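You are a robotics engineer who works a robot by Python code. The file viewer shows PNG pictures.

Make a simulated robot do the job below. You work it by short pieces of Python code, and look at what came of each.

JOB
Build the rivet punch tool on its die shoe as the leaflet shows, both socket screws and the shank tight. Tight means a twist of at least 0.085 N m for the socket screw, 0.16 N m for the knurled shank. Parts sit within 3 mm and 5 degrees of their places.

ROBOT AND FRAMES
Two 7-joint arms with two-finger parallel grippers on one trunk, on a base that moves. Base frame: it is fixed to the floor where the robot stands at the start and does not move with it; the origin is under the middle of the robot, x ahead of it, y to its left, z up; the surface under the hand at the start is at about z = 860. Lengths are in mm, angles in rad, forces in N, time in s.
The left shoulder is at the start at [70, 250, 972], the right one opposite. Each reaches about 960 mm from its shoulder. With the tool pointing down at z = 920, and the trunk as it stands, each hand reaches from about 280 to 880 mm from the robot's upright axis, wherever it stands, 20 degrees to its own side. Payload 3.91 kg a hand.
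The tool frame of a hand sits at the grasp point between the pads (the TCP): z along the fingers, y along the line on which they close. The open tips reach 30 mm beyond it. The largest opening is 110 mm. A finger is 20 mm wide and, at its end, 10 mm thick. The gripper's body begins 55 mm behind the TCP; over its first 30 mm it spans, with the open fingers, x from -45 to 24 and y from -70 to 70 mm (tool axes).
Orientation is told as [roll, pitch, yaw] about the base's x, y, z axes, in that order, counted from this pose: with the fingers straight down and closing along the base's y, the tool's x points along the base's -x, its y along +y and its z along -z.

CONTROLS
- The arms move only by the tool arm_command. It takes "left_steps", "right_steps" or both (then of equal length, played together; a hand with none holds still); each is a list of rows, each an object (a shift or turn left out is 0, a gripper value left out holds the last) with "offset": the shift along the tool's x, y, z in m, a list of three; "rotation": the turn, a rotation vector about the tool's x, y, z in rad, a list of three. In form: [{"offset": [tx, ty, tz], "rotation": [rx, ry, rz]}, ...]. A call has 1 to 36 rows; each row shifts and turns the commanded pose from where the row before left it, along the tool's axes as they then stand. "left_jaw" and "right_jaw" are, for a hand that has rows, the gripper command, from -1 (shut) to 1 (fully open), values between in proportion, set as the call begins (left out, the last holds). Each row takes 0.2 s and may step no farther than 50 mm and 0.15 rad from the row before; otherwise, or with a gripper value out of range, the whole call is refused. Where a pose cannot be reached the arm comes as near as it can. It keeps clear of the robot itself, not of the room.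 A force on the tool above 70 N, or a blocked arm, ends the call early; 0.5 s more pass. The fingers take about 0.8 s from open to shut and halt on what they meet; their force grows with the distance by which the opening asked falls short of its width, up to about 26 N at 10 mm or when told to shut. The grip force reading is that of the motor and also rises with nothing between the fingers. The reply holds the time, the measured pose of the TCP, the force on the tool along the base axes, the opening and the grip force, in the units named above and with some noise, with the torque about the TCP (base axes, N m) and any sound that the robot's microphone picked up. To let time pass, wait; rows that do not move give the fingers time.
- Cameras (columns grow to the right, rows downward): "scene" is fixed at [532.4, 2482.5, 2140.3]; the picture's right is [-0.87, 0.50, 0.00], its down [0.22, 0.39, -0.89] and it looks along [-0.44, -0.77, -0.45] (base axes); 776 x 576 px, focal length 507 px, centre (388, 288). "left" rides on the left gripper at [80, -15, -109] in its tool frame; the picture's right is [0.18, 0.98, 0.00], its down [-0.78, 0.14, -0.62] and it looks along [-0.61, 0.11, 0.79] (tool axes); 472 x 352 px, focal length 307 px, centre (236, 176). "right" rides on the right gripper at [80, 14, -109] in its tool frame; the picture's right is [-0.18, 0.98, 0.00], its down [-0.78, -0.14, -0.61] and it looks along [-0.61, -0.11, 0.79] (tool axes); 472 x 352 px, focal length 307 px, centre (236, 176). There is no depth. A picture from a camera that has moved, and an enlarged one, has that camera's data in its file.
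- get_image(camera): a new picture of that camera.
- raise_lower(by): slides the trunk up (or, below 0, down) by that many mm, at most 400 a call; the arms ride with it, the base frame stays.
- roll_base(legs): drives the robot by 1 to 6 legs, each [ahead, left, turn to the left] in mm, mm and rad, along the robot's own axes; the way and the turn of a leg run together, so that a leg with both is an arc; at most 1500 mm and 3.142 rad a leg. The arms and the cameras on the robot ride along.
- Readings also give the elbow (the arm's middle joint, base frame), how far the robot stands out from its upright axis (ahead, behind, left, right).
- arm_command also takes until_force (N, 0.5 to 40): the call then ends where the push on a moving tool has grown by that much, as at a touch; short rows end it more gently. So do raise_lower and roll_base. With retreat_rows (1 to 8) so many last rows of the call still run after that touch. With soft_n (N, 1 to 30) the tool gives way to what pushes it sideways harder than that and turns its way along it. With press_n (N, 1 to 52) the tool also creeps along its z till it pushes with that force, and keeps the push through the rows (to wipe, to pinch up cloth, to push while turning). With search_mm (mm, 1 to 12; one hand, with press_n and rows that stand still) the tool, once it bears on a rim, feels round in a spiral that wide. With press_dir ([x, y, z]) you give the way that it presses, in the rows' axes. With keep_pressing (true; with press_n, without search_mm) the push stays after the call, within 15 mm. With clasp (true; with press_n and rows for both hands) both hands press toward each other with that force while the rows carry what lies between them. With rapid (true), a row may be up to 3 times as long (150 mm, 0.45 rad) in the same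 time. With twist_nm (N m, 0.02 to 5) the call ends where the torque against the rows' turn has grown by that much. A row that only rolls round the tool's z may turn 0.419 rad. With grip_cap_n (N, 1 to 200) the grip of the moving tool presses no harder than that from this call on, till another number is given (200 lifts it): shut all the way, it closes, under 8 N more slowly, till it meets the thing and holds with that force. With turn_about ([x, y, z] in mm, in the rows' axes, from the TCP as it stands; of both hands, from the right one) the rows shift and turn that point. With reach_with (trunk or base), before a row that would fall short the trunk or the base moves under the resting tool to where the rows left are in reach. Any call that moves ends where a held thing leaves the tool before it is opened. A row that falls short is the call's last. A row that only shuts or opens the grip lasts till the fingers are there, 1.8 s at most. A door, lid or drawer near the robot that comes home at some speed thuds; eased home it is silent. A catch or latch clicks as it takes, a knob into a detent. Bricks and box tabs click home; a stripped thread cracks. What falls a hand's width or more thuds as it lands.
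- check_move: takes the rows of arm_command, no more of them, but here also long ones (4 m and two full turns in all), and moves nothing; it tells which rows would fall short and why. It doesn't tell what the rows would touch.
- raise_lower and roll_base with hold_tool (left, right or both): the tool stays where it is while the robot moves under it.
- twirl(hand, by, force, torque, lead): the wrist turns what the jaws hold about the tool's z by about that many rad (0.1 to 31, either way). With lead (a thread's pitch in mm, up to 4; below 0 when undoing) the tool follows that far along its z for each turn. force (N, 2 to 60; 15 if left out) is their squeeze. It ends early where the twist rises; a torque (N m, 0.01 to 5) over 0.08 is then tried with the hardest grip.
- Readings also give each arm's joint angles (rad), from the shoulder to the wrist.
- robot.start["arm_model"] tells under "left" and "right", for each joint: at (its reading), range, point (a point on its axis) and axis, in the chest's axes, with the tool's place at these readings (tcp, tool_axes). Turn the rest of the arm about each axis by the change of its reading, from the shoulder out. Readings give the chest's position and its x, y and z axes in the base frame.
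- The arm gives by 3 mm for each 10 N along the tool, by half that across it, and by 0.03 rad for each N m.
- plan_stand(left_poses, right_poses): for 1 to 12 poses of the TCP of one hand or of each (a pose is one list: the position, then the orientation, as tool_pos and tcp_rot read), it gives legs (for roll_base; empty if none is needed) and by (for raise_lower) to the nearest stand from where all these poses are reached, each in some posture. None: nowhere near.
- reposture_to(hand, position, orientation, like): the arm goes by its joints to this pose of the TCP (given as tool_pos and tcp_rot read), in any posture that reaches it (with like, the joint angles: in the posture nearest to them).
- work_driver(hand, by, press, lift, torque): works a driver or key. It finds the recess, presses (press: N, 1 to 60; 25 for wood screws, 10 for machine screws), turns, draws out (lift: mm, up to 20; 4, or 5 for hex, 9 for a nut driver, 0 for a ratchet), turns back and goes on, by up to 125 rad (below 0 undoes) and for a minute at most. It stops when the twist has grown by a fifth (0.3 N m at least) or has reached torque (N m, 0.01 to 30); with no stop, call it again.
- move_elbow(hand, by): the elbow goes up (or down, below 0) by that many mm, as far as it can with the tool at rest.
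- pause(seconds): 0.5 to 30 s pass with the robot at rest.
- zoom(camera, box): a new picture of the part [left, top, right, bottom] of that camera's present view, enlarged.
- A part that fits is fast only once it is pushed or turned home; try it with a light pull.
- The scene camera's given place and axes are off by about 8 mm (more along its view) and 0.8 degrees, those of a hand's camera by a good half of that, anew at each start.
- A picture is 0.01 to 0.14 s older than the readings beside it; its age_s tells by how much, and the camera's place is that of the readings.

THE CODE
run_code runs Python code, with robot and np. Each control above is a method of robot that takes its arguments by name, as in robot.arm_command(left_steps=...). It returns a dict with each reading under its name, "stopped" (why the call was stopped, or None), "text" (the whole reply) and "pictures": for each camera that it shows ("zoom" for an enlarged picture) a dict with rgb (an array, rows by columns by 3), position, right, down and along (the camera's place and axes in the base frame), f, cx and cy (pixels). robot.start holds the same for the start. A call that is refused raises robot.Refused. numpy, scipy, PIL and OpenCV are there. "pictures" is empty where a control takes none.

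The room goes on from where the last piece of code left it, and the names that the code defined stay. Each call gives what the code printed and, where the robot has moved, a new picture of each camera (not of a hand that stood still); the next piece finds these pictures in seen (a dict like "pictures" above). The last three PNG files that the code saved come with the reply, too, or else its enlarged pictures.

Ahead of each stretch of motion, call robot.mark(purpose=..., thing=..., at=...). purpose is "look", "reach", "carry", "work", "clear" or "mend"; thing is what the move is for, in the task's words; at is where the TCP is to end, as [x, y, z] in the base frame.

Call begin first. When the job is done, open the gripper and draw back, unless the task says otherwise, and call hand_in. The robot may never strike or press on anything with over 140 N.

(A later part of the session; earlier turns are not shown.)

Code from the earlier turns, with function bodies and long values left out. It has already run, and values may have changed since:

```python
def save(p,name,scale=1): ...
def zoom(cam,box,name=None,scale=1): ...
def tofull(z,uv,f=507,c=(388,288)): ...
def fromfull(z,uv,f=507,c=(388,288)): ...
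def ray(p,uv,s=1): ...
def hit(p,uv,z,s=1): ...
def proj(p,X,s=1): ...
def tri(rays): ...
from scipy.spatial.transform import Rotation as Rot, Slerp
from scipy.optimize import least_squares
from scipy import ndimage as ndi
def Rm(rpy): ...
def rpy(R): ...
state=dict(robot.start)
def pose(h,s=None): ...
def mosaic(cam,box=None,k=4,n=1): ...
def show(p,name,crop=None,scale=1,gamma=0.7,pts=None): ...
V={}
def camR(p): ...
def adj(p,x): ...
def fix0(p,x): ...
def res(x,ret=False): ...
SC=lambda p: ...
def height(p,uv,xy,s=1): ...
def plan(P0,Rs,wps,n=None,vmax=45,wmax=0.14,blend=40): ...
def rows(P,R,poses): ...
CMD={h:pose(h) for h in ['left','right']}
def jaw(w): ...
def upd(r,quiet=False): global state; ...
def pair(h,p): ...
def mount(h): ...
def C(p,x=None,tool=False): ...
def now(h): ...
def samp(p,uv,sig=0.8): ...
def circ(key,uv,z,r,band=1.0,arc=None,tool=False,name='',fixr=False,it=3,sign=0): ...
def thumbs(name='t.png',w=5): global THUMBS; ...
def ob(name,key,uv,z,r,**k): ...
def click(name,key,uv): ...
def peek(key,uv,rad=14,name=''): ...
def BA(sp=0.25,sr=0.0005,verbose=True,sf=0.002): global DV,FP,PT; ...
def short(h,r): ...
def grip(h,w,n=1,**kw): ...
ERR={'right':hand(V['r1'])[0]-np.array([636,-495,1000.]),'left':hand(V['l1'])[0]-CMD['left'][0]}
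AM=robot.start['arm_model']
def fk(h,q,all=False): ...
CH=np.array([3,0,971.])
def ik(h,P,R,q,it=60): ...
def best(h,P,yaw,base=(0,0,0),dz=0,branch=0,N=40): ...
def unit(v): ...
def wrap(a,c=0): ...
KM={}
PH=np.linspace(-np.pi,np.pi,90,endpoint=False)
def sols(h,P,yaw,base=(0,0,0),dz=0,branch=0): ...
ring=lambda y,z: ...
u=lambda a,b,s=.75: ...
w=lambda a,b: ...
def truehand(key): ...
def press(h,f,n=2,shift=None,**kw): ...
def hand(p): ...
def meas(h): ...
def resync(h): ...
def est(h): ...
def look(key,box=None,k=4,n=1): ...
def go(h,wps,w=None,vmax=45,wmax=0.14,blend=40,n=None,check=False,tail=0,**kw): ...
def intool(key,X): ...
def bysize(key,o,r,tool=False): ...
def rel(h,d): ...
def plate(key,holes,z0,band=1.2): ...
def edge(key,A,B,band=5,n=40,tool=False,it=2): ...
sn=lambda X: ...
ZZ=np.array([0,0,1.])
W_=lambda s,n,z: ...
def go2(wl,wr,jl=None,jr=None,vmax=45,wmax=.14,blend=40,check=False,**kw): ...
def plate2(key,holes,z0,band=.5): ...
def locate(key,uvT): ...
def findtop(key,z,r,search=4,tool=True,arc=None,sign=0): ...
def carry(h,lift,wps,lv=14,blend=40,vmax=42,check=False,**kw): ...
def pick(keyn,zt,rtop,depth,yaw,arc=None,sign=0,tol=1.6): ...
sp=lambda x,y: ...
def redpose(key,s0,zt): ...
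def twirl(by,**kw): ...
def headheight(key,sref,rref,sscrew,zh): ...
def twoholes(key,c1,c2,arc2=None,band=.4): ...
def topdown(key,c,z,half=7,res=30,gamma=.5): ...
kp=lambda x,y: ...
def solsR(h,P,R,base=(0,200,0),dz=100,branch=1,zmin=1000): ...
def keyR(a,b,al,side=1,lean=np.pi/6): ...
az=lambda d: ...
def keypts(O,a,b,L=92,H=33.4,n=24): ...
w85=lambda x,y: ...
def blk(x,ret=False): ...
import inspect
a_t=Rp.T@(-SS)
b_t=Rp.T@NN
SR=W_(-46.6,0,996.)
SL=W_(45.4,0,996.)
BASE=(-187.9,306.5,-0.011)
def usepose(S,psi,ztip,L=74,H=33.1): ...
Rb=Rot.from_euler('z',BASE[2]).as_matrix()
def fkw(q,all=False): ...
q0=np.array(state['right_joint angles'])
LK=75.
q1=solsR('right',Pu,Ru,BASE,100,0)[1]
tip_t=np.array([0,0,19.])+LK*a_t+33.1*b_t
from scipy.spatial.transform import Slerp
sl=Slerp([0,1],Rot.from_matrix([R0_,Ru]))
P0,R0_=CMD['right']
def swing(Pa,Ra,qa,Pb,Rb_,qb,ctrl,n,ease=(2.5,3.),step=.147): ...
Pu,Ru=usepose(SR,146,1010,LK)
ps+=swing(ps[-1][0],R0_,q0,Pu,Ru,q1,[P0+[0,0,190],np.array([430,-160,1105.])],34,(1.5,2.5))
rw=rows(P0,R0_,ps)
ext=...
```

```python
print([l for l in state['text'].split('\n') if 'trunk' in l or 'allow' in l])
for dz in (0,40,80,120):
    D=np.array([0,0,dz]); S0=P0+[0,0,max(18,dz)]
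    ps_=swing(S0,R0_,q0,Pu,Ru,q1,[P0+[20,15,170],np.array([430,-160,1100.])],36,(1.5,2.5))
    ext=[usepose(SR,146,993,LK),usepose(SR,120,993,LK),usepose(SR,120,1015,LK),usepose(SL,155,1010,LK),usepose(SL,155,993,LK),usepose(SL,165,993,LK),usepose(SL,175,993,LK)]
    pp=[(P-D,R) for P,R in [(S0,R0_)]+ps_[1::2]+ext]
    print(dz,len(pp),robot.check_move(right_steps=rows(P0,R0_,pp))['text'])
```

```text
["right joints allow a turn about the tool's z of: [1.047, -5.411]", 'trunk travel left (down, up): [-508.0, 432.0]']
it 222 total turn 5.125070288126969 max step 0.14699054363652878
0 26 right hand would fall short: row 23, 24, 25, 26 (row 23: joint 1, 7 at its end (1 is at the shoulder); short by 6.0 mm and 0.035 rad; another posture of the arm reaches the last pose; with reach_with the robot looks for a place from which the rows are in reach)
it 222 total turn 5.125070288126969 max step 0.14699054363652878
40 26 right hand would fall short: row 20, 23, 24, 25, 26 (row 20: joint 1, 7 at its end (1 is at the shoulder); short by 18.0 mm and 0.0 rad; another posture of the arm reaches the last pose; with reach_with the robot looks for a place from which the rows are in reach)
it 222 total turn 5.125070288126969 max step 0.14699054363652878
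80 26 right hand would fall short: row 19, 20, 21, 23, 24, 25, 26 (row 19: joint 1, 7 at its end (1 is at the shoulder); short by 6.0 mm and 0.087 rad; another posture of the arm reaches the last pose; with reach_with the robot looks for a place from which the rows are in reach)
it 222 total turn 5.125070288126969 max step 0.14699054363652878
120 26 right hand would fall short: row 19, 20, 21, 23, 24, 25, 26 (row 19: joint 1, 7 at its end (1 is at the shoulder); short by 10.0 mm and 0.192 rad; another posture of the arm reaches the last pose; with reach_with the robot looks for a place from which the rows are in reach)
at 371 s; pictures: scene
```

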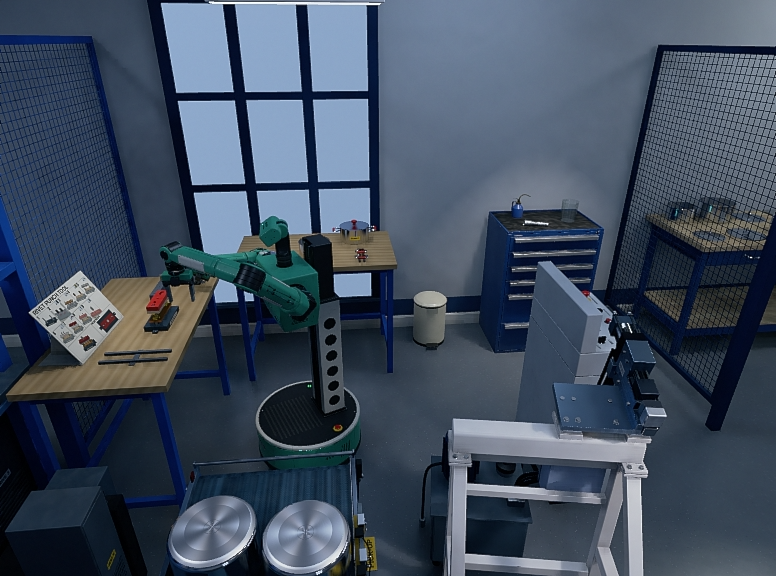

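```python
def solsA(h,P,R,base,dz):
    k=KM[h]; m=AM[h]; Rb=Rot.from_euler('z',base[2]).as_matrix()
    Pc=Rb.T@(np.array(P,float)-[base[0],base[1],dz])-CH; Rc=Rb.T@R; W=Pc+Rc@k['wt']-k['S']
    q4=float(k['f'](np.linalg.norm(W)))
    if np.isnan(q4): return (-9,None,None)
    R4=Rot.from_rotvec(k['ax'][3]*(q4-m['at'][3])); E=np.array(m['point'][3]); w0=R4.apply(np.array(m['point'][5])-E)+E-k['S']
    c=np.cross(unit(w0),unit(W)); Ra=Rot.from_rotvec(unit(c)*np.arctan2(np.linalg.norm(c),unit(w0)@unit(W)))
    Rs=Rot.from_rotvec(PH[:,None]*unit(W))*Ra
    a=Rs.as_davenport(k['A'],'intrinsic')+m['at'][:3]; a[:,1]=wrap(a[:,1],np.pi/2); a[:,0]=wrap(a[:,0],.9)
    fl=a[:,0]>.9; a[fl]=a[fl]*[1,-1,1]+np.pi; a[:,0]=wrap(a[:,0],.9); a[:,2]=wrap(a[:,2])
    b=((Rs*R4).inv()*Rot.from_matrix(Rc)*k['T'].inv()).as_davenport(k['B'],'intrinsic')+m['at'][4:]; b=wrap(b)
    fl=b[:,1]<0; b[fl]=b[fl]*[1,-1,1]+[np.pi,0,np.pi]; b=wrap(b); b[:,2]=wrap(b[:,2],-2.)
    Q=np.c_[a,np.full(len(a),q4),b]; El=Rs.apply(E-k['S']); side=-np.cross(W,El)[:,2]
    mg=np.minimum(Q-k['lim'][:,0],k['lim'][:,1]-Q).min(1); mg[(El[:,2]+971+dz<960)|(side<0)]=-9
    i=mg.argmax(); return round(float(mg[i]),2),Q[i].round(2),(Rb@(El[i]+k['S']+CH)+[base[0],base[1],dz]).round()
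A=usepose(SR,146,1000,LK); B=usepose(SL,155,1000,LK)
for b,dz in [(BASE,100),(BASE,50),(BASE,0),(BASE,-50),((-187.9,306.5,.15),100),((-187.9,306.5,.3),100),((-187.9,306.5,.45),100),((-130,306.5,0),100),((-130,306.5,.2),100),((-187.9,250,0),100),((-187.9,200,0),100),((-187.9,200,0.2),100)]:
    print(b,dz); print('    ',solsA('right',*A,b,dz)); print('    ',solsA('right',*B,b,dz))
print([l for l in state['text'].split('\n') if 'stands' in l or 'robot x' in l]); print(sn(np.array([BASE[0],BASE[1],0])))
```

```text
(-187.9, 306.5, -0.011) 100
     (0.01, array([-1.13,  2.19,  0.89,  1.05, -0.06,  1.55, -2.99]), array([ 103., -262., 1166.]))
     (-0.06, array([-1.2 ,  2.44,  0.85,  0.91,  0.06,  1.61, -3.06]), array([ 176., -192., 1176.]))
(-187.9, 306.5, -0.011) 50
     (0.07, array([-1.08,  2.2 ,  0.93,  1.02, -0.08,  1.59, -2.91]), array([ 101., -259., 1130.]))
     (0.0, array([-1.15,  2.45,  0.9 ,  0.87,  0.04,  1.65, -2.98]), array([ 172., -189., 1141.]))
(-187.9, 306.5, -0.011) 0
     (0.15, array([-1.  ,  2.24,  0.9 ,  0.97, -0.04,  1.65, -2.85]), array([ 102., -249., 1103.]))
     (0.06, array([-1.09,  2.48,  0.88,  0.81,  0.09,  1.72, -2.92]), array([ 172., -178., 1112.]))
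(-187.9, 306.5, -0.011) -50
     (0.2, array([-0.95,  2.29,  0.88,  0.88, -0.01,  1.72, -2.8 ]), array([ 107., -236., 1073.]))
     (0.06, array([-1.1 ,  2.51,  1.03,  0.71,  0.01,  1.79, -2.81]), array([ 177., -170., 1066.]))
(-187.9, 306.5, 0.15) 100
     (0.1, array([-1.06,  1.88,  0.98,  1.19, -0.26,  1.54, -2.87]), array([ 100., -281., 1131.]))
     (0.01, array([-1.14,  2.12,  0.96,  1.1 , -0.13,  1.55, -2.96]), array([ 175., -225., 1156.]))
(-187.9, 306.5, 0.3) 100
     (0.35, array([ 0.51,  1.46, -0.24,  1.27, -0.61,  1.66, -2.64]), array([ 109., -277., 1040.]))
     (0.18, array([ 0.88,  1.11, -0.31,  1.22, -0.91,  1.82, -2.47]), array([ 204., -205.,  972.]))
(-187.9, 306.5, 0.45) 100
     (0.27, array([-0.77,  1.35,  1.15,  1.32, -0.67,  1.73, -2.59]), array([ 116., -260., 1016.]))
     (0.33, array([ 0.26,  1.47,  0.02,  1.3 , -0.61,  1.68, -2.64]), array([ 184., -232., 1038.]))
(-130, 306.5, 0) 100
     (0.08, array([-1.01,  2.  ,  0.88,  1.31, -0.17,  1.47, -2.92]), array([ 101., -299., 1158.]))
     (0.02, array([-1.14,  2.23,  0.95,  1.22, -0.09,  1.48, -2.97]), array([ 179., -248., 1171.]))
(-130, 306.5, 0.2) 100
     (0.4, array([ 0.53,  1.45, -0.27,  1.43, -0.59,  1.6 , -2.6 ]), array([ 110., -303., 1036.]))
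     (0.28, array([ 0.88,  1.12, -0.4 ,  1.39, -0.83,  1.73, -2.44]), array([ 208., -243.,  972.]))
(-187.9, 250, 0) 100
     (0.05, array([-1.09,  2.19,  0.87,  1.21, -0.06,  1.4 , -2.95]), array([ 104., -316., 1175.]))
     (-0.03, array([-1.17,  2.45,  0.86,  1.03,  0.07,  1.48, -3.03]), array([ 180., -241., 1186.]))
(-187.9, 200, 0) 100
     (0.07, array([-1.08,  2.21,  0.9 ,  1.3 , -0.06,  1.29, -2.91]), array([ 111., -360., 1179.]))
     (-0.01, array([-1.17,  2.49,  0.89,  1.1 ,  0.07,  1.38, -2.99]), array([ 188., -278., 1190.]))
(-187.9, 200, 0.2) 100
     (0.48, array([ 0.87,  1.18, -0.46,  1.46, -0.82,  1.53, -2.38]), array([ 135., -363.,  983.]))
     (0.09, array([-1.06,  2.13,  0.89,  1.31, -0.1 ,  1.31, -2.9 ]), array([ 196., -313., 1172.]))
['robot x, y, heading: [-187.8, 306.5, -0.011]', 'stands out: [600.0, 290.0, 506.0, 707.0]']
[  49.571 -689.761    0.   ]
at 371 s; pictures: none, as the robot has not moved
```

```python
print([ (k,sn(hand(V[k])[0]).round().tolist()) for k in V if k[0]=='r' and k[1:].isdigit() and int(k[1:])>=48])
p=mosaic('scene',[140,235,240,345],6,2); q=SC(p)
P,R=CMD['left']
def boxpts(lo,hi,n=15):
    out=[]
    for ax in range(3):
        o=[i for i in range(3) if i!=ax]
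        for u_ in (lo[o[0]],hi[o[0]]):
            for v_ in (lo[o[1]],hi[o[1]]):
                for t in np.linspace(lo[ax],hi[ax],n):
                    x=np.zeros(3); x[ax]=t; x[o[0]]=u_; x[o[1]]=v_; out.append(x)
    return np.array(out)
BODY=boxpts([-45,-70,-85],[24,70,-55])
show(p,'a.png',scale=1.7,gamma=.6,pts=[proj(q,P+BODY@R.T)])
```

```text
[('r48', [-345.0, 100.0, 957.0]), ('r49', [-346.0, 101.0, 942.0]), ('r50', [-346.0, 101.0, 942.0]), ('r51', [-44.0, -0.0, 1060.0]), ('r52', [-46.0, 1.0, 1046.0]), ('r53', [-47.0, -0.0, 1020.0]), ('r54', [-46.0, 0.0, 1019.0]), ('r55', [-46.0, 0.0, 1019.0]), ('r56', [-47.0, 0.0, 1018.0]), ('r57', [-46.0, 0.0, 1018.0]), ('r58', [-47.0, 0.0, 1018.0]), ('r59', [-47.0, 0.0, 1060.0]), ('r60', [-356.0, -112.0, 948.0]), ('r61', [-381.0, -94.0, 908.0]), ('r62', [-381.0, -94.0, 908.0]), ('r63', [-381.0, -94.0, 909.0])]
at 371 s; pictures: a.png
```

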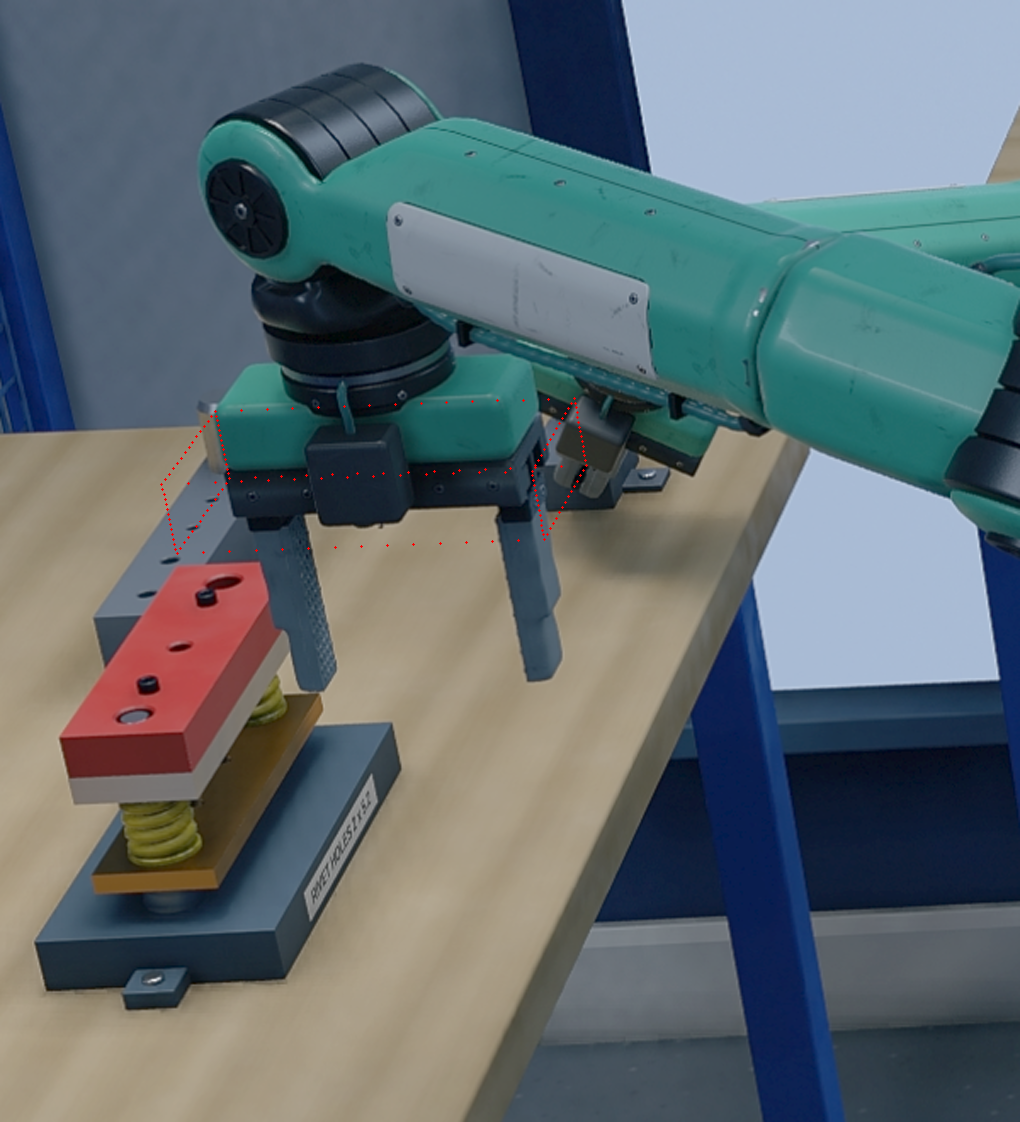

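```python
pl=np.array([W_(s,n,990) for s in np.linspace(-103,103,60) for n in (-30,30)]+[W_(s,n,990) for s in (-103,103) for n in np.linspace(-30,30,20)])
ks=[k for k in V if k[0] in 'lr' and k[1:].isdigit()]
cand=[]
for k in ks:
    try:
        c=C(k); uv=proj(c,W_(-103,0,990)); h_,w_=V[k]['rgb'].shape[:2]
        if 0<uv[0]<w_ and 0<uv[1]<h_ and (W_(-103,0,990)-c['position'])@c['along']>0: cand.append(k)
    except Exception as e: pass
print(cand)
show(V['r59'],'a.png',scale=900/V['r59']['rgb'].shape[1],pts=[proj(C('r59'),pl)])
show(p,'b.png',scale=1.7,gamma=.6,pts=[proj(q,pl),proj(q,np.array([SR,SL]))])
BD=boxpts([-45,-70,-85],[24,70,-55],70)
for S,psi in ((SR,86),(SR,66),(SL,95),(SL,85),(SL,75),(SL,65)):
    P,R=usepose(S,psi,993,LK); X=np.array([sn(x) for x in P+BD@R.T]); d=np.linalg.norm(np.c_[(np.abs(X[:,0])-105).clip(0),(np.abs(X[:,1])-32).clip(0),(X[:,2]-990).clip(0)],axis=1)
    print(psi,d.min().round(1),X[d.argmin()].round(),BD[d.argmin()].round())
```

```text
['r7', 'r21', 'r26', 'r55']
86 70.1 [-165.  -57. 1016.] [ 24. -56. -55.]
66 74.6 [-139.  -90. 1023.] [ 24. -48. -55.]
95 3.0 [-106.  -11.  993.] [-17. -70. -55.]
85 1.9 [-106.  -33.  991.] [-23. -70. -55.]
75 13.8 [-114.  -40.  996.] [-45. -58. -55.]
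65 33.7 [-105.  -61. 1007.] [-45. -46. -55.]
at 371 s; pictures: a.png, b.png
```

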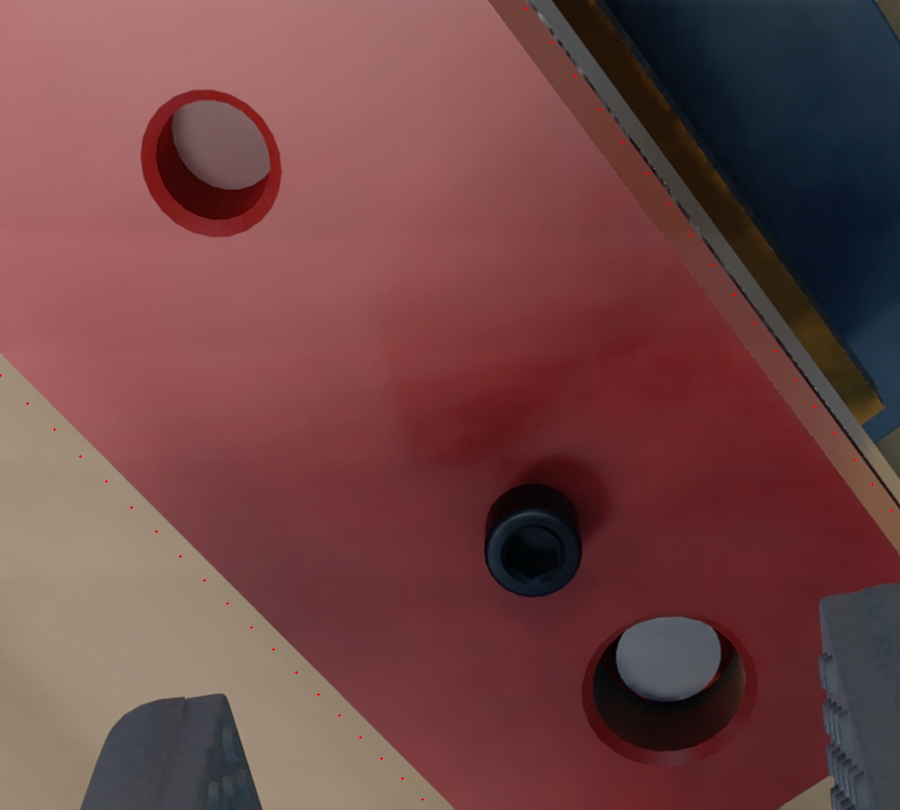

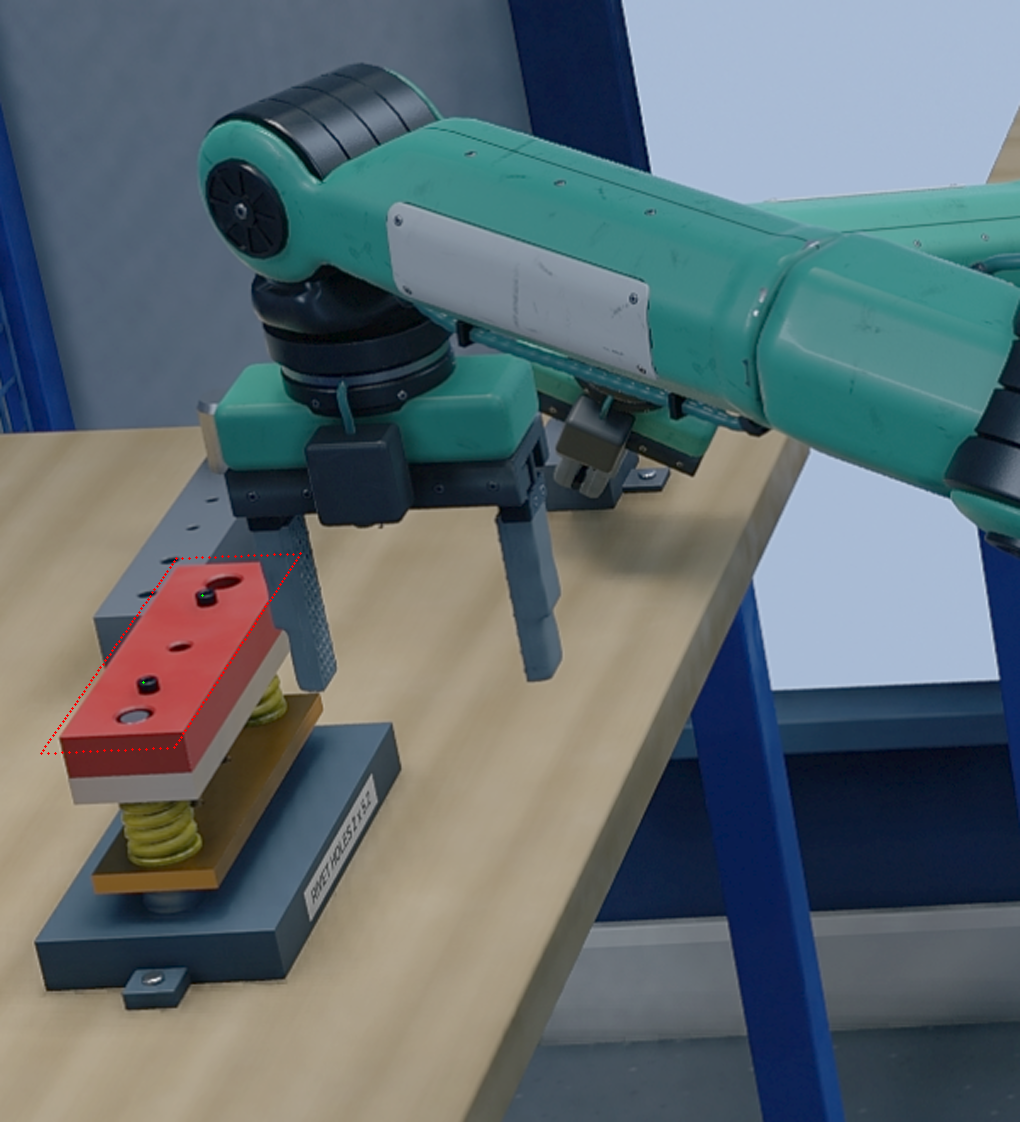

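```python
sc=V['r59']['rgb'].shape[1]/900; print(sn(hit(C('r59'),np.array([803,793])*sc,990)))
for S,psi in ((SL,95),(SL,85),(SL,75)):
    P,R=usepose(S,psi,993,LK); X=np.array([sn(x) for x in P+BD@R.T]); d=np.linalg.norm(np.c_[(np.abs(X[:,0])-90).clip(0),(np.abs(X[:,1])-29).clip(0),(X[:,2]-990).clip(0)],axis=1)
    print(psi,d.min().round(1),X[d.argmin()].round(),BD[d.argmin()].round())
Pu,Ru=usepose(SR,86,1010,LK)
for q1 in ([-0.24,1.52,0.39,1.97,-1.3,0.62,-1.56],):
    ps=[(P0+[0,0,z],R0_) for z in (5,18)]
    ps+=swing(ps[-1][0],R0_,q0,Pu,Ru,q1,[P0+[0,0,170],np.array([340,-190,1095.])],30,(1.5,3))
    for P,R in ps[::3]+ps[-1:]: print(P.round(),R[:,2].round(2),sn(P+R@tip_t).round(),'body low',(P+BD@R.T)[:,2].min().round())
    rw=rows(P0,R0_,ps); print(robot.check_move(right_steps=rw)['text'])
    ext=[usepose(SR,86,993,LK),usepose(SR,56,993,LK),usepose(SR,56,1015,LK),usepose(SL,95,1010,LK),usepose(SL,95,993,LK),usepose(SL,65,993,LK)]
    print(robot.check_move(right_steps=rows(P0,R0_,ps[1::2]+ext))['text'])
print('geodesic',Rot.from_matrix(R0_.T@Ru).magnitude(),Rot.from_matrix(Ru@R0_.T).as_rotvec())
```

```text
[-91.039   4.098 990.   ]
95 9.5 [-94. -29. 998.] [  5. -70. -55.]
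85 14.7 [-101.  -39.  993.] [-15. -70. -55.]
75 27.3 [-114.  -39.  998.] [-45. -56. -55.]
it 0 total turn 3.8681141961779666 max step 0.13493421614574302
[ 187. -325.  913.] [ 0.19 -0.64 -0.74] [-463.  -52.  899.] body low 899.0
[ 189. -324.  952.] [ 0.24 -0.59 -0.77] [-452.  -36.  935.] body low 943.0
[ 198. -315.  990.] [ 0.32 -0.48 -0.82] [-416.   -9.  968.] body low 993.0
[ 215. -300. 1021.] [ 0.4  -0.35 -0.85] [-364.   12.  993.] body low 1032.0
[ 237. -280. 1044.] [ 0.47 -0.22 -0.86] [-303.   24. 1013.] body low 1061.0
[ 263. -257. 1060.] [ 0.53 -0.08 -0.85] [-240.   27. 1030.] body low 1079.0
[ 291. -232. 1069.] [ 0.58  0.06 -0.81] [-180.   22. 1042.] body low 1084.0
[ 319. -206. 1072.] [ 0.63  0.19 -0.75] [-131.   12. 1047.] body low 1071.0
[ 345. -181. 1070.] [ 0.68  0.31 -0.67] [ -92.    2. 1045.] body low 1050.0
[ 368. -160. 1063.] [ 0.73  0.4  -0.56] [ -65.   -3. 1032.] body low 1025.0
[ 384. -144. 1053.] [ 0.77  0.46 -0.44] [ -48.   -1. 1013.] body low 1005.0
[ 385. -142. 1051.] [ 0.78  0.46 -0.43] [ -47.   -0. 1010.] body low 1003.0
every row is in reach
every row is in reach
geodesic 2.899802176478406 [ 2.006 -0.493 -2.035]
at 371 s; pictures: scene
```

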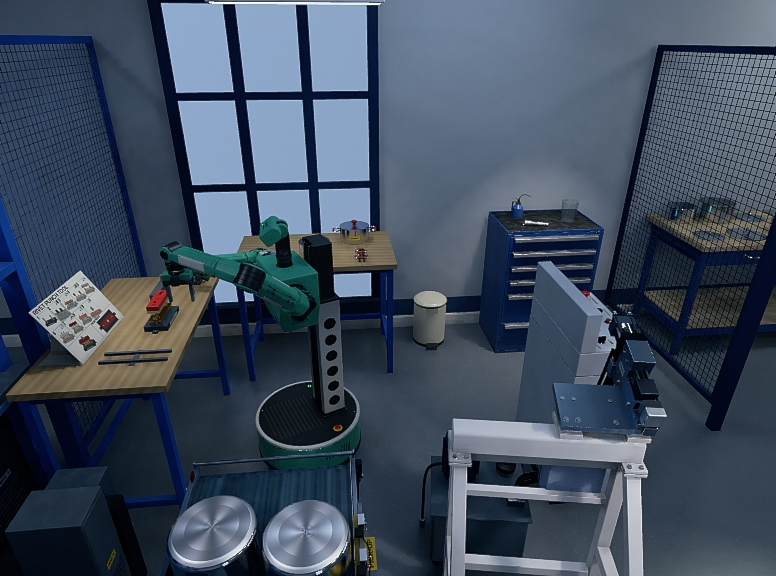

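```python
def runp(h,ps,w=None,gain=.7,**kw):
    a={h+'_steps':rows(*CMD[h],ps),**kw}
    if w is not None: a[h+'_jaw']=jaw(w)
    r=upd(robot.arm_command(**a),True); short(h,r); P,R=meas(h)
    if r['stopped']: resync(h)
    else: CMD[h]=ps[-1]; ERR[h]=ERR[h]+gain*(P-est(h))
    print('    meas',P.round(2),'est',est(h).round(2),'rot err',Rot.from_matrix(R@CMD[h][1].T).as_rotvec().round(4),'q',r.get(h+'_joint angles')); return r
robot.mark(purpose='carry',thing='hex key',at=Pu.round(1).tolist())
OUT=list(ps)
r=runp('right',ps)
p=look('r64',[110,0,330,200],5,2)
O_t=np.array([0,0,19.])+75*a_t
show(p,'a.png',gamma=.5,pts=[proj(C('r64',tool=True),keypts(O_t,a_t,b_t,91.4,33.1)),proj(C('r64'),SR)])
ps_=mosaic('scene',[140,270,200,315],6,3); show(ps_,'b.png',scale=3,gamma=.6)
```

```text
t 377.3 right pos [384.6, -142.3, 1053.9] F [0.1, -1.1, 0.7] M [-0.05, -0.01, -0.01] w 3.9 g 25.9 stopped: None
    meas [ 384.64 -142.41 1053.84] est [ 384.47 -142.68 1053.2 ] rot err [ 0.001  0.    -0.005] q [-0.634, 1.518, 0.841, 1.983, -1.3, 0.663, -1.527]
at 377 s; pictures: scene, right, a.png, b.png
```

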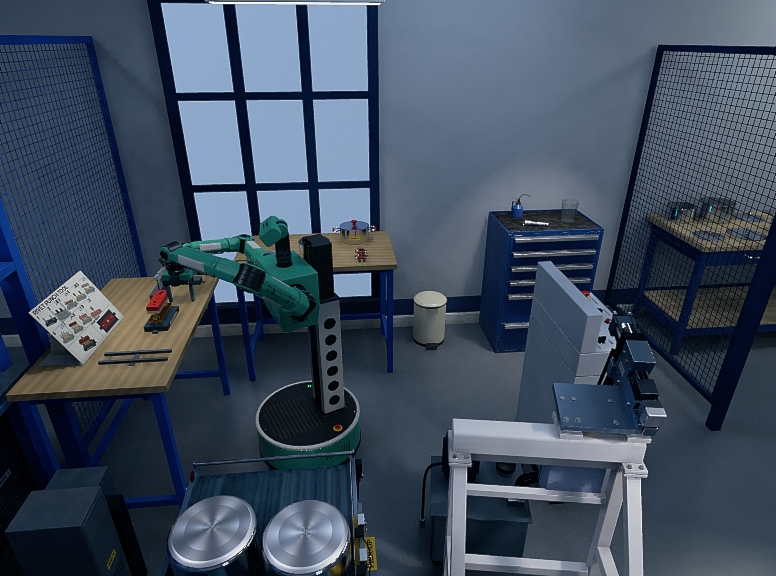

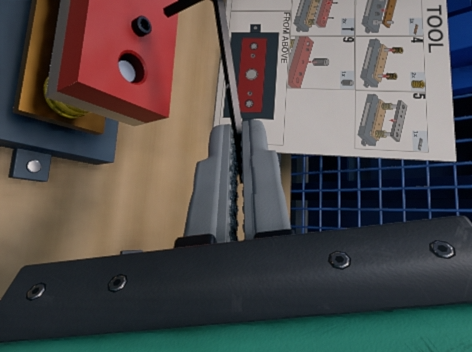

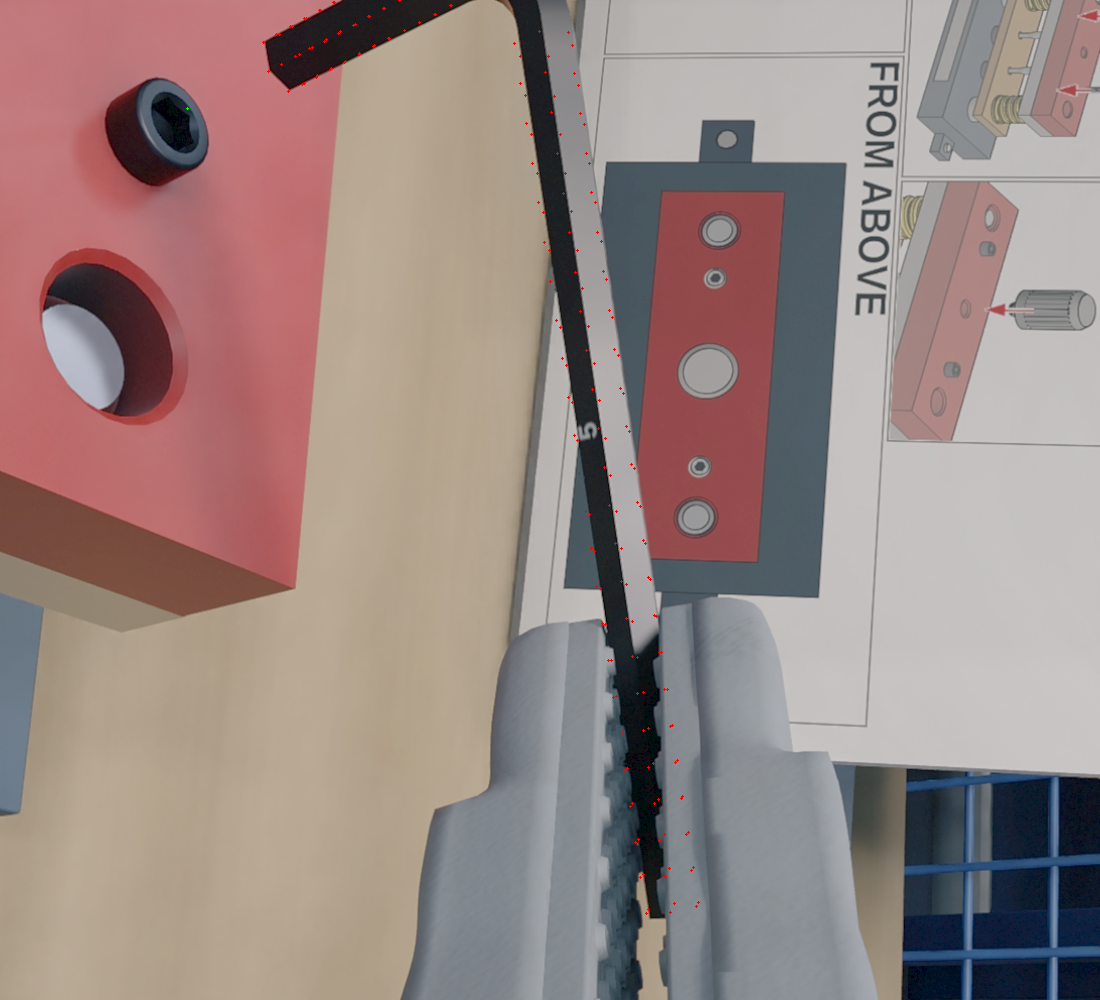

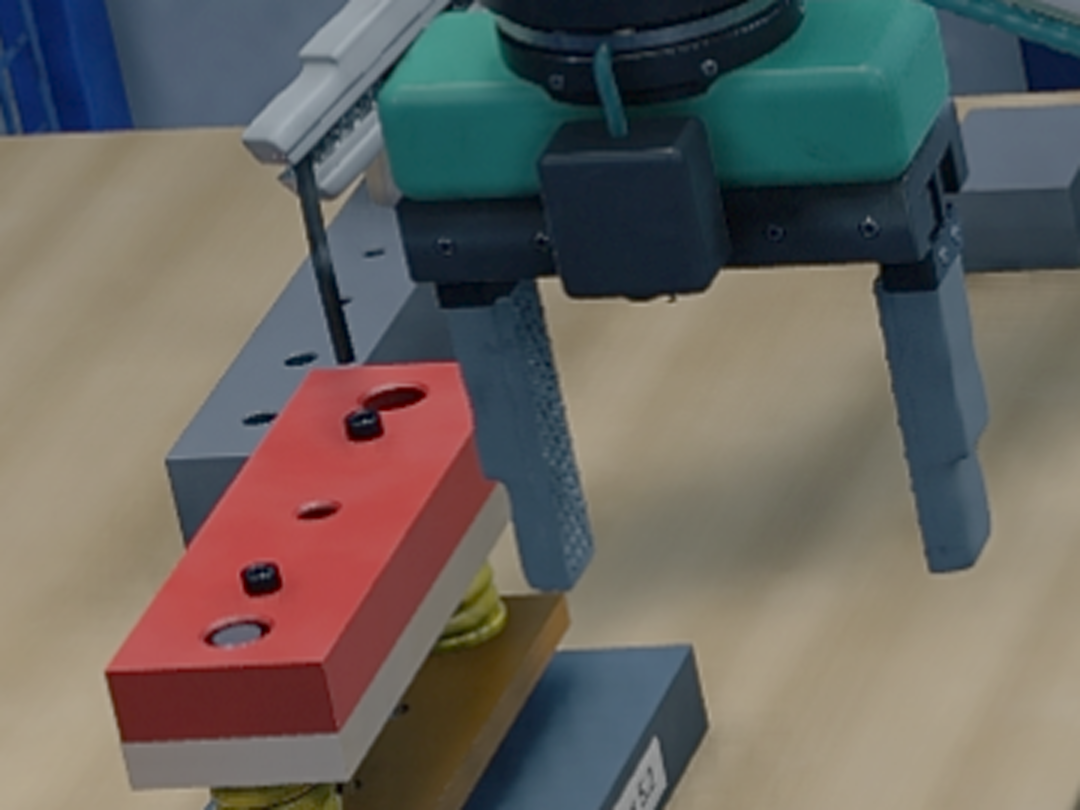

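```python
BK=[122,0,200,58]
p=look('r65',BK,6,4)
o=circ('r65',[(172/5+110-122)*6,123/5*6],996,5.0,band=.5,name='head',arc=(-100,100))
o2=circ('r65',[(172/5+110-122)*6,123/5*6],996,3.3,band=.4,name='chamfer')
c_t=np.cross(a_t,b_t)
hexp=lambda T,a,c,r=2.887,ph=0:np.array([T+r*(np.cos(t+ph)*a+np.sin(t+ph)*c) for t in np.radians(np.arange(0,360,60))])
show(p,'a.png',scale=2.3,gamma=.45,pts=[proj(C('r65',tool=True),np.r_[hexp(tip_t,a_t,c_t),hexp(tip_t-8*b_t,a_t,c_t),[tip_t]]),proj(C('r65'),np.r_[hexp(o2['c'],az(86),az(176),3.05),[o2['c']]])])
thumbs()
BSC=[150,280,172,300]
s1=mosaic('scene',BSC,6,6); q=SC(s1)
P,R=hand(V['r65']); T=P+R@tip_t; print(T,sn(T))
ring=lambda c,r,n=24:np.array([c+r*az(d) for d in np.arange(n)*360/n])
show(s1,'b.png',scale=7,gamma=.6,pts=[proj(q,np.r_[hexp(T,az(86),az(176)),hexp(T+[0,0,20],az(86),az(176))]),proj(q,np.r_[ring(SR,5),ring(SR-[0,0,6],5)])])
```

```text
r65 head c [402.866 -60.146 996.   ] r 4.75 mad 0.021
r65 chamfer c [403.164 -60.014 996.   ] r 3.19 mad 0.013
[ 404.895  -59.141 1012.061] [ -47.68    -0.094 1012.061]
at 377 s; pictures: a.png, t.png, b.png
```

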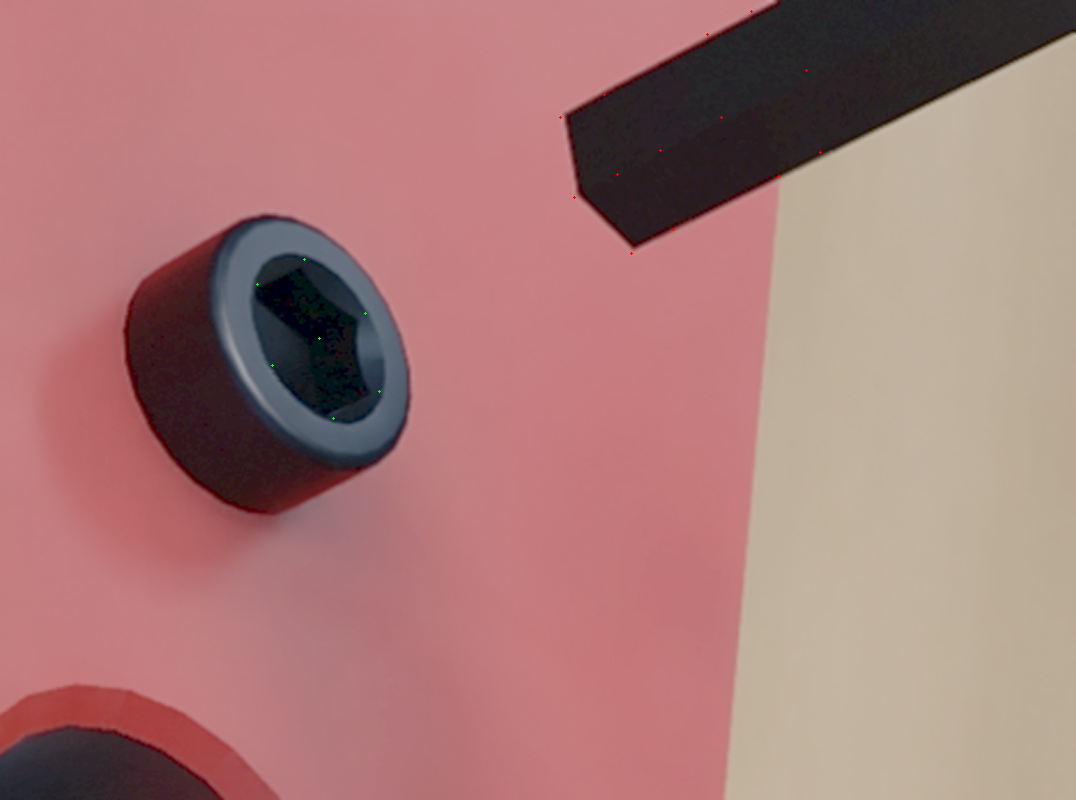

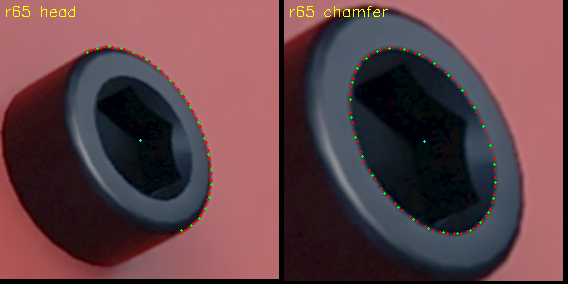

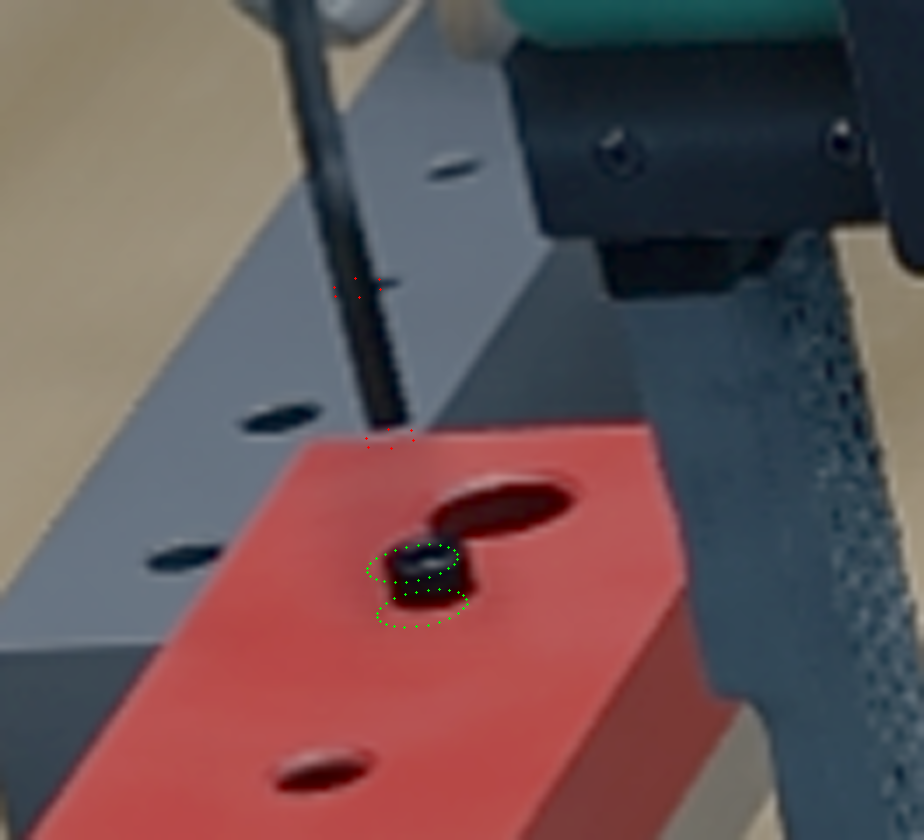

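```python
from scipy.spatial import ConvexHull
def hullfit(pic,cam,pts_fn,x0_,band,keep=None,it=3,chan=(1,0,0),dbg=None):
    """fit a dark convex shape's outline: pts_fn(x)->3D points"""
    x=np.array(x0_,float)
    for k in range(it):
        uv=proj(cam,pts_fn(x)); H=ConvexHull(uv).vertices; obs=[]
        for i,j in zip(H,np.roll(H,-1)):
            d=uv[j]-uv[i]; Ln=np.linalg.norm(d); nn=np.array([d[1],-d[0]])/Ln
            m=max(1,int(Ln/1.5))
            for t in (np.arange(m)+.5)/m:
                c=uv[i]+t*d
                if keep is not None and not keep(c,nn,uv): continue
                s=np.linspace(-band,band,41); I=(samp(pic,c+s[:,None]*nn)/255.)@np.array(chan,float)
                g=ndi.gaussian_filter1d(np.gradient(I),1.5); a=g.argmax()
                if g[a]<=0 or I[-1]-I[0]<.08: continue
                w=np.clip(g-.5*g[a],0,None); obs.append((i,j,t,c+nn*(w@s/w.sum()),nn))
        I_,J_,T_,E_,N_=[np.array(z) for z in zip(*obs)]
        def f(x):
            u_=proj(cam,pts_fn(x)); return ((u_[I_]*(1-T_[:,None])+u_[J_]*T_[:,None]-E_)*N_).sum(1)+x[-1]
        s_=least_squares(f,x,loss='cauchy',f_scale=.3); x=s_.x
    if dbg is not None: dbg.append(E_)
    return x,np.median(np.abs(s_.fun)).round(3),len(obs)
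def tipfit(key,t0,dbg=None):
    c=C(key,tool=True); d=unit(t0-c['position']); e1=unit(np.cross(d,b_t)); e2=np.cross(d,e1)
    up=unit(proj(c,t0-b_t)-proj(c,t0))
    fn=lambda x:np.r_[hexp(t0+x[0]*e1+x[1]*e2,a_t,c_t,ph=x[2]),hexp(t0+x[0]*e1+x[1]*e2-7*b_t,a_t,c_t,ph=x[2])]
    x,m,n=hullfit(V[key],c,fn,[0,0,0,0],5,keep=lambda c_,nn,uv:nn@up<.3,dbg=dbg); print('tipfit',x,m,n); return t0+x[0]*e1+x[1]*e2
dbg=[]; tip1=tipfit('r65',tip_t,dbg); print(tip1,tip_t)
def sceneoff(s,T,S,psi,dbg=None,lo=0):
    q=SC(s); d=unit(S-q['position']); e1=unit(np.cross(d,ZZ)); e2=np.cross(e1,d); up=unit(proj(q,S+ZZ)-proj(q,S))
    fT=lambda x:np.r_[hexp(T+x[0]*e1+x[1]*e2,az(psi),az(psi+90)),hexp(T+x[0]*e1+x[1]*e2+[0,0,16],az(psi),az(psi+90))]
    fS=lambda x:np.r_[ring(S+x[0]*e1+x[1]*e2-[0,0,.3],4.95),ring(S+x[0]*e1+x[1]*e2-[0,0,5.9],4.95)]
    a=hullfit(s,q,fT,[0,1.5,0],3,keep=lambda c_,nn,uv:nn@up<.3,dbg=dbg,it=4); b=hullfit(s,q,fS,[1.5,1.5,0],2.5,dbg=dbg,it=4)
    print('scene tip',a,'screw',b); return e1,e2,b[0][:2]-a[0][:2]
P,R=hand(V['r65']); T=P+R@tip1; S=o2['c']; d2=[]
e1,e2,dd=sceneoff(s1,T,SR,86,d2)
print('scene says S-T: e1',(SR-T)@e1+dd[0],'e2',(SR-T)@e2+dd[1],'| hand says',(S-T)@e1,(S-T)@e2,'ray',unit(S-C('r65')['position']),e1,e2)
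show(s1,'b.png',scale=7,gamma=.6,pts=d2); show(V['r65'],'a.png',scale=2.3,gamma=.45,pts=dbg)
```

```text
Traceback (most recent call last):
  File "code120", line 28, in <module>
    dbg=[]; tip1=tipfit('r65',tip_t,dbg); print(tip1,tip_t)
                 ~~~~~~^^^^^^^^^^^^^^^^^
  File "code120", line 27, in tipfit
    x,m,n=hullfit(V[key],c,fn,[0,0,0,0],5,keep=lambda c_,nn,uv:nn@up<.3,dbg=dbg); print('tipfit',x,m,n); return t0+x[0]*e1+x[1]*e2
          ~~~~~~~^^^^^^^^^^^^^^^^^^^^^^^^^^^^^^^^^^^^^^^^^^^^^^^^^^^^^^^^^^^^^^^
  File "code120", line 17, in hullfit
    I_,J_,T_,E_,N_=[np.array(z) for z in zip(*obs)]
    ^^^^^^^^^^^^^^
ValueError: not enough values to unpack (expected 5, got 0)
at 377 s; pictures: none, as the robot has not moved
```

```python
def samp2(p,uv):
    uv=np.array(uv); return np.stack([ndi.map_coordinates(p['rgb'][...,k].astype(float),[uv[...,1]-.5,uv[...,0]-.5],order=1,mode='nearest') for k in range(3)],-1)
exec(inspect.getsource(hullfit).replace('samp(pic','samp2(pic'))
dbg=[]; tip1=tipfit('r65',tip_t,dbg); print(tip1,tip_t)
def sceneoff(s,T,S,psi,dbg=None,xt=(0,1.5),xs=(1.5,1.5)):
    q=SC(s); d=unit(S-q['position']); e1=unit(np.cross(d,ZZ)); e2=np.cross(e1,d); up=unit(proj(q,S+ZZ)-proj(q,S))
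    fT=lambda x:np.r_[hexp(T+x[0]*e1+x[1]*e2,az(psi),az(psi+90)),hexp(T+x[0]*e1+x[1]*e2+[0,0,16],az(psi),az(psi+90))]
    fS=lambda x:np.r_[ring(S+x[0]*e1+x[1]*e2-[0,0,.3],4.95),ring(S+x[0]*e1+x[1]*e2-[0,0,5.9],4.95)]
    a=hullfit(s,q,fT,[*xt,0],3,keep=lambda c_,nn,uv:nn@up<.3,dbg=dbg,it=4); b=hullfit(s,q,fS,[*xs,0],2.5,dbg=dbg,it=4)
    print('scene tip',a,'screw',b); return e1,e2,b[0][:2]-a[0][:2]
P,R=hand(V['r65']); T=P+R@tip1; S=o2['c']; d2=[]
e1,e2,dd=sceneoff(s1,T,SR,86,d2)
print('scene says S-T: e1',(SR-T)@e1+dd[0],'e2',(SR-T)@e2+dd[1],'| hand says',(S-T)@e1,(S-T)@e2,'ray',unit(S-C('r65')['position']),e1,e2)
show(s1,'b.png',scale=7,gamma=.6,pts=d2); show(V['r65'],'a.png',scale=2.3,gamma=.45,pts=dbg)
```

```text
tipfit [-0.028  0.142 -0.046 -0.213] 0.319 157
[ 55.768 -28.525  71.847] [ 55.764 -28.665  71.814]
scene tip (array([ 0.121,  1.745, -0.12 ]), np.float64(0.094), 28) screw (array([ 1.582,  1.321, -0.293]), np.float64(0.081), 30)
scene says S-T: e1 1.0816793911018598 e2 -15.556273714063588 | hand says 1.7798075273142897 -14.337603454520735 ray [ 0.648  0.312 -0.695] [-0.999  0.048  0.   ] [-0.02  -0.411  0.912]
at 377 s; pictures: b.png, a.png
```

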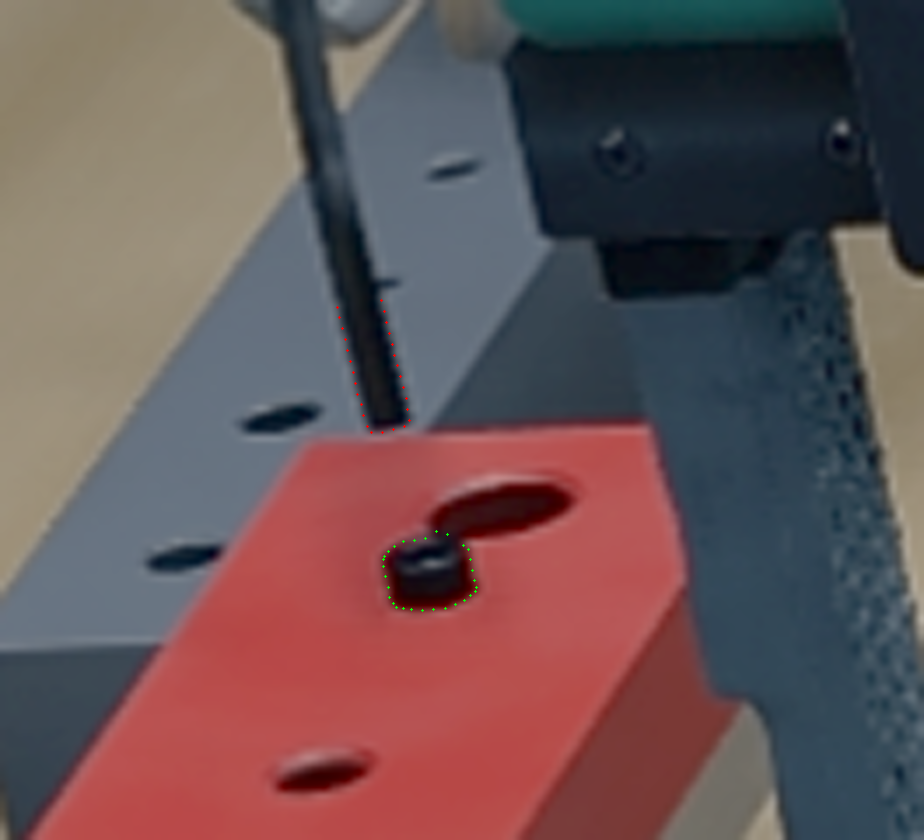

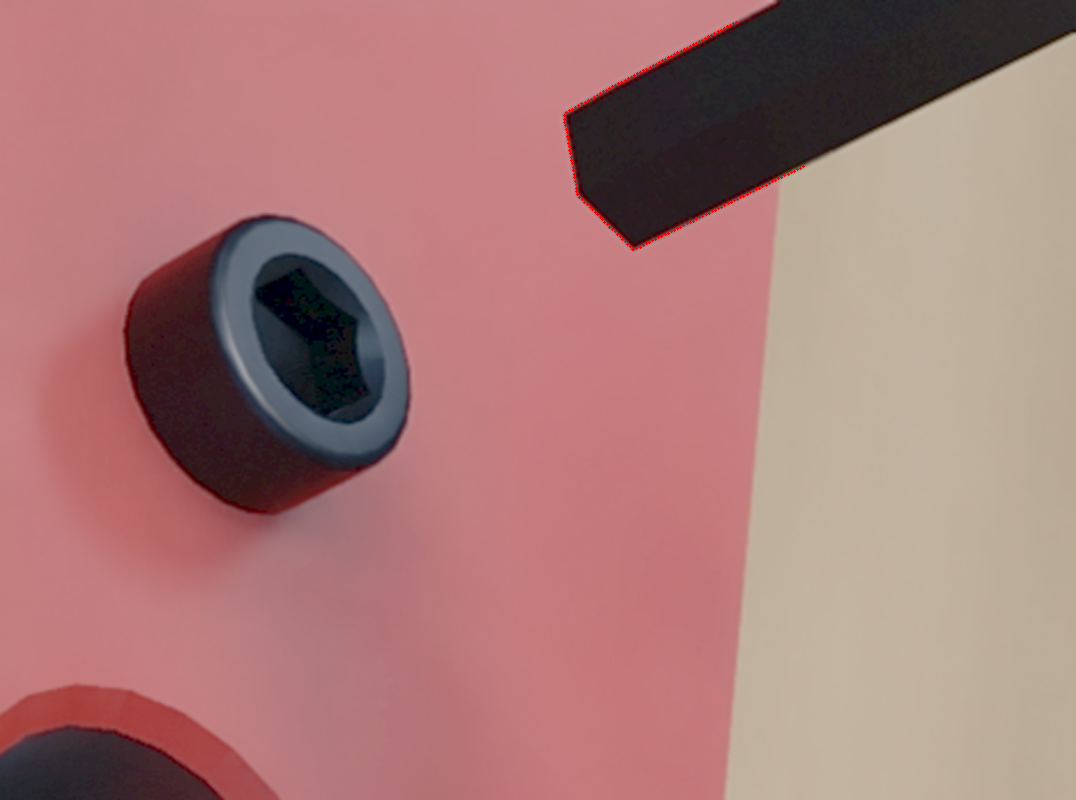

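```python
def keyoff(key,S0,psi,tip0,scene=True,arc=None,bsc=None):
    look(key,BK,6,4); P,R=hand(V[key]); dbg=[]
    tp=tipfit(key,tip0,dbg) if tip0 is None else tip0
    T=P+R@tp; o=circ(key,S0,S0[2],3.2,band=.7,name='chamfer',arc=arc,sign=1,it=4); S=o['c']; rayS=unit(S-C(key)['position'])
    print('hand: S-T',(S-T).round(2))
    show(V[key],'a.png',scale=2.3,gamma=.4,pts=[proj(C(key,tool=True),np.r_[hexp(tp,a_t,c_t,ph=-.046),[tp]]),proj(C(key),np.r_[ring(S,3.2),[S]])])
    if scene:
        s=mosaic('scene',bsc or BSC,6,6); V['s'+key]=s; show(s,'b.png',scale=7,gamma=.6)
    return S,T
S=o2['c']+1.3*unit(o2['c']-C('r65')['position']); D=S-T+[0,0,2.5]; print(D)
P0,R0_=CMD['right']
robot.mark(purpose='carry',thing='hex key into the right socket screw',at=(est('right')+D-[0,0,5.5]).round(1).tolist())
r=runp('right',[(P0+D*f,R0_) for f in (.3,.65,.9,1)],gain=.25)
S1,T1=keyoff('r66',S,86,tip1,arc=(-200,20)); thumbs()
```

```text
[ -0.982  -0.482 -14.572]
t 378.6 right pos [383.3, -141.7, 1037.3] F [-1.0, -0.7, -0.7] M [-0.05, -0.01, 0.02] w 3.9 g 25.2 stopped: None
    meas [ 383.34 -141.35 1037.47] est [ 383.45 -142.71 1038.34] rot err [ 0.002  0.001 -0.005] q [-0.644, 1.506, 0.817, 1.995, -1.314, 0.637, -1.536]
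r66 chamfer c [404.331 -60.426 995.097] r 3.21 mad 0.016
hand: S-T [ 0.41 -1.31 -2.27]
at 379 s; pictures: scene, right, a.png, b.png, t.png
```

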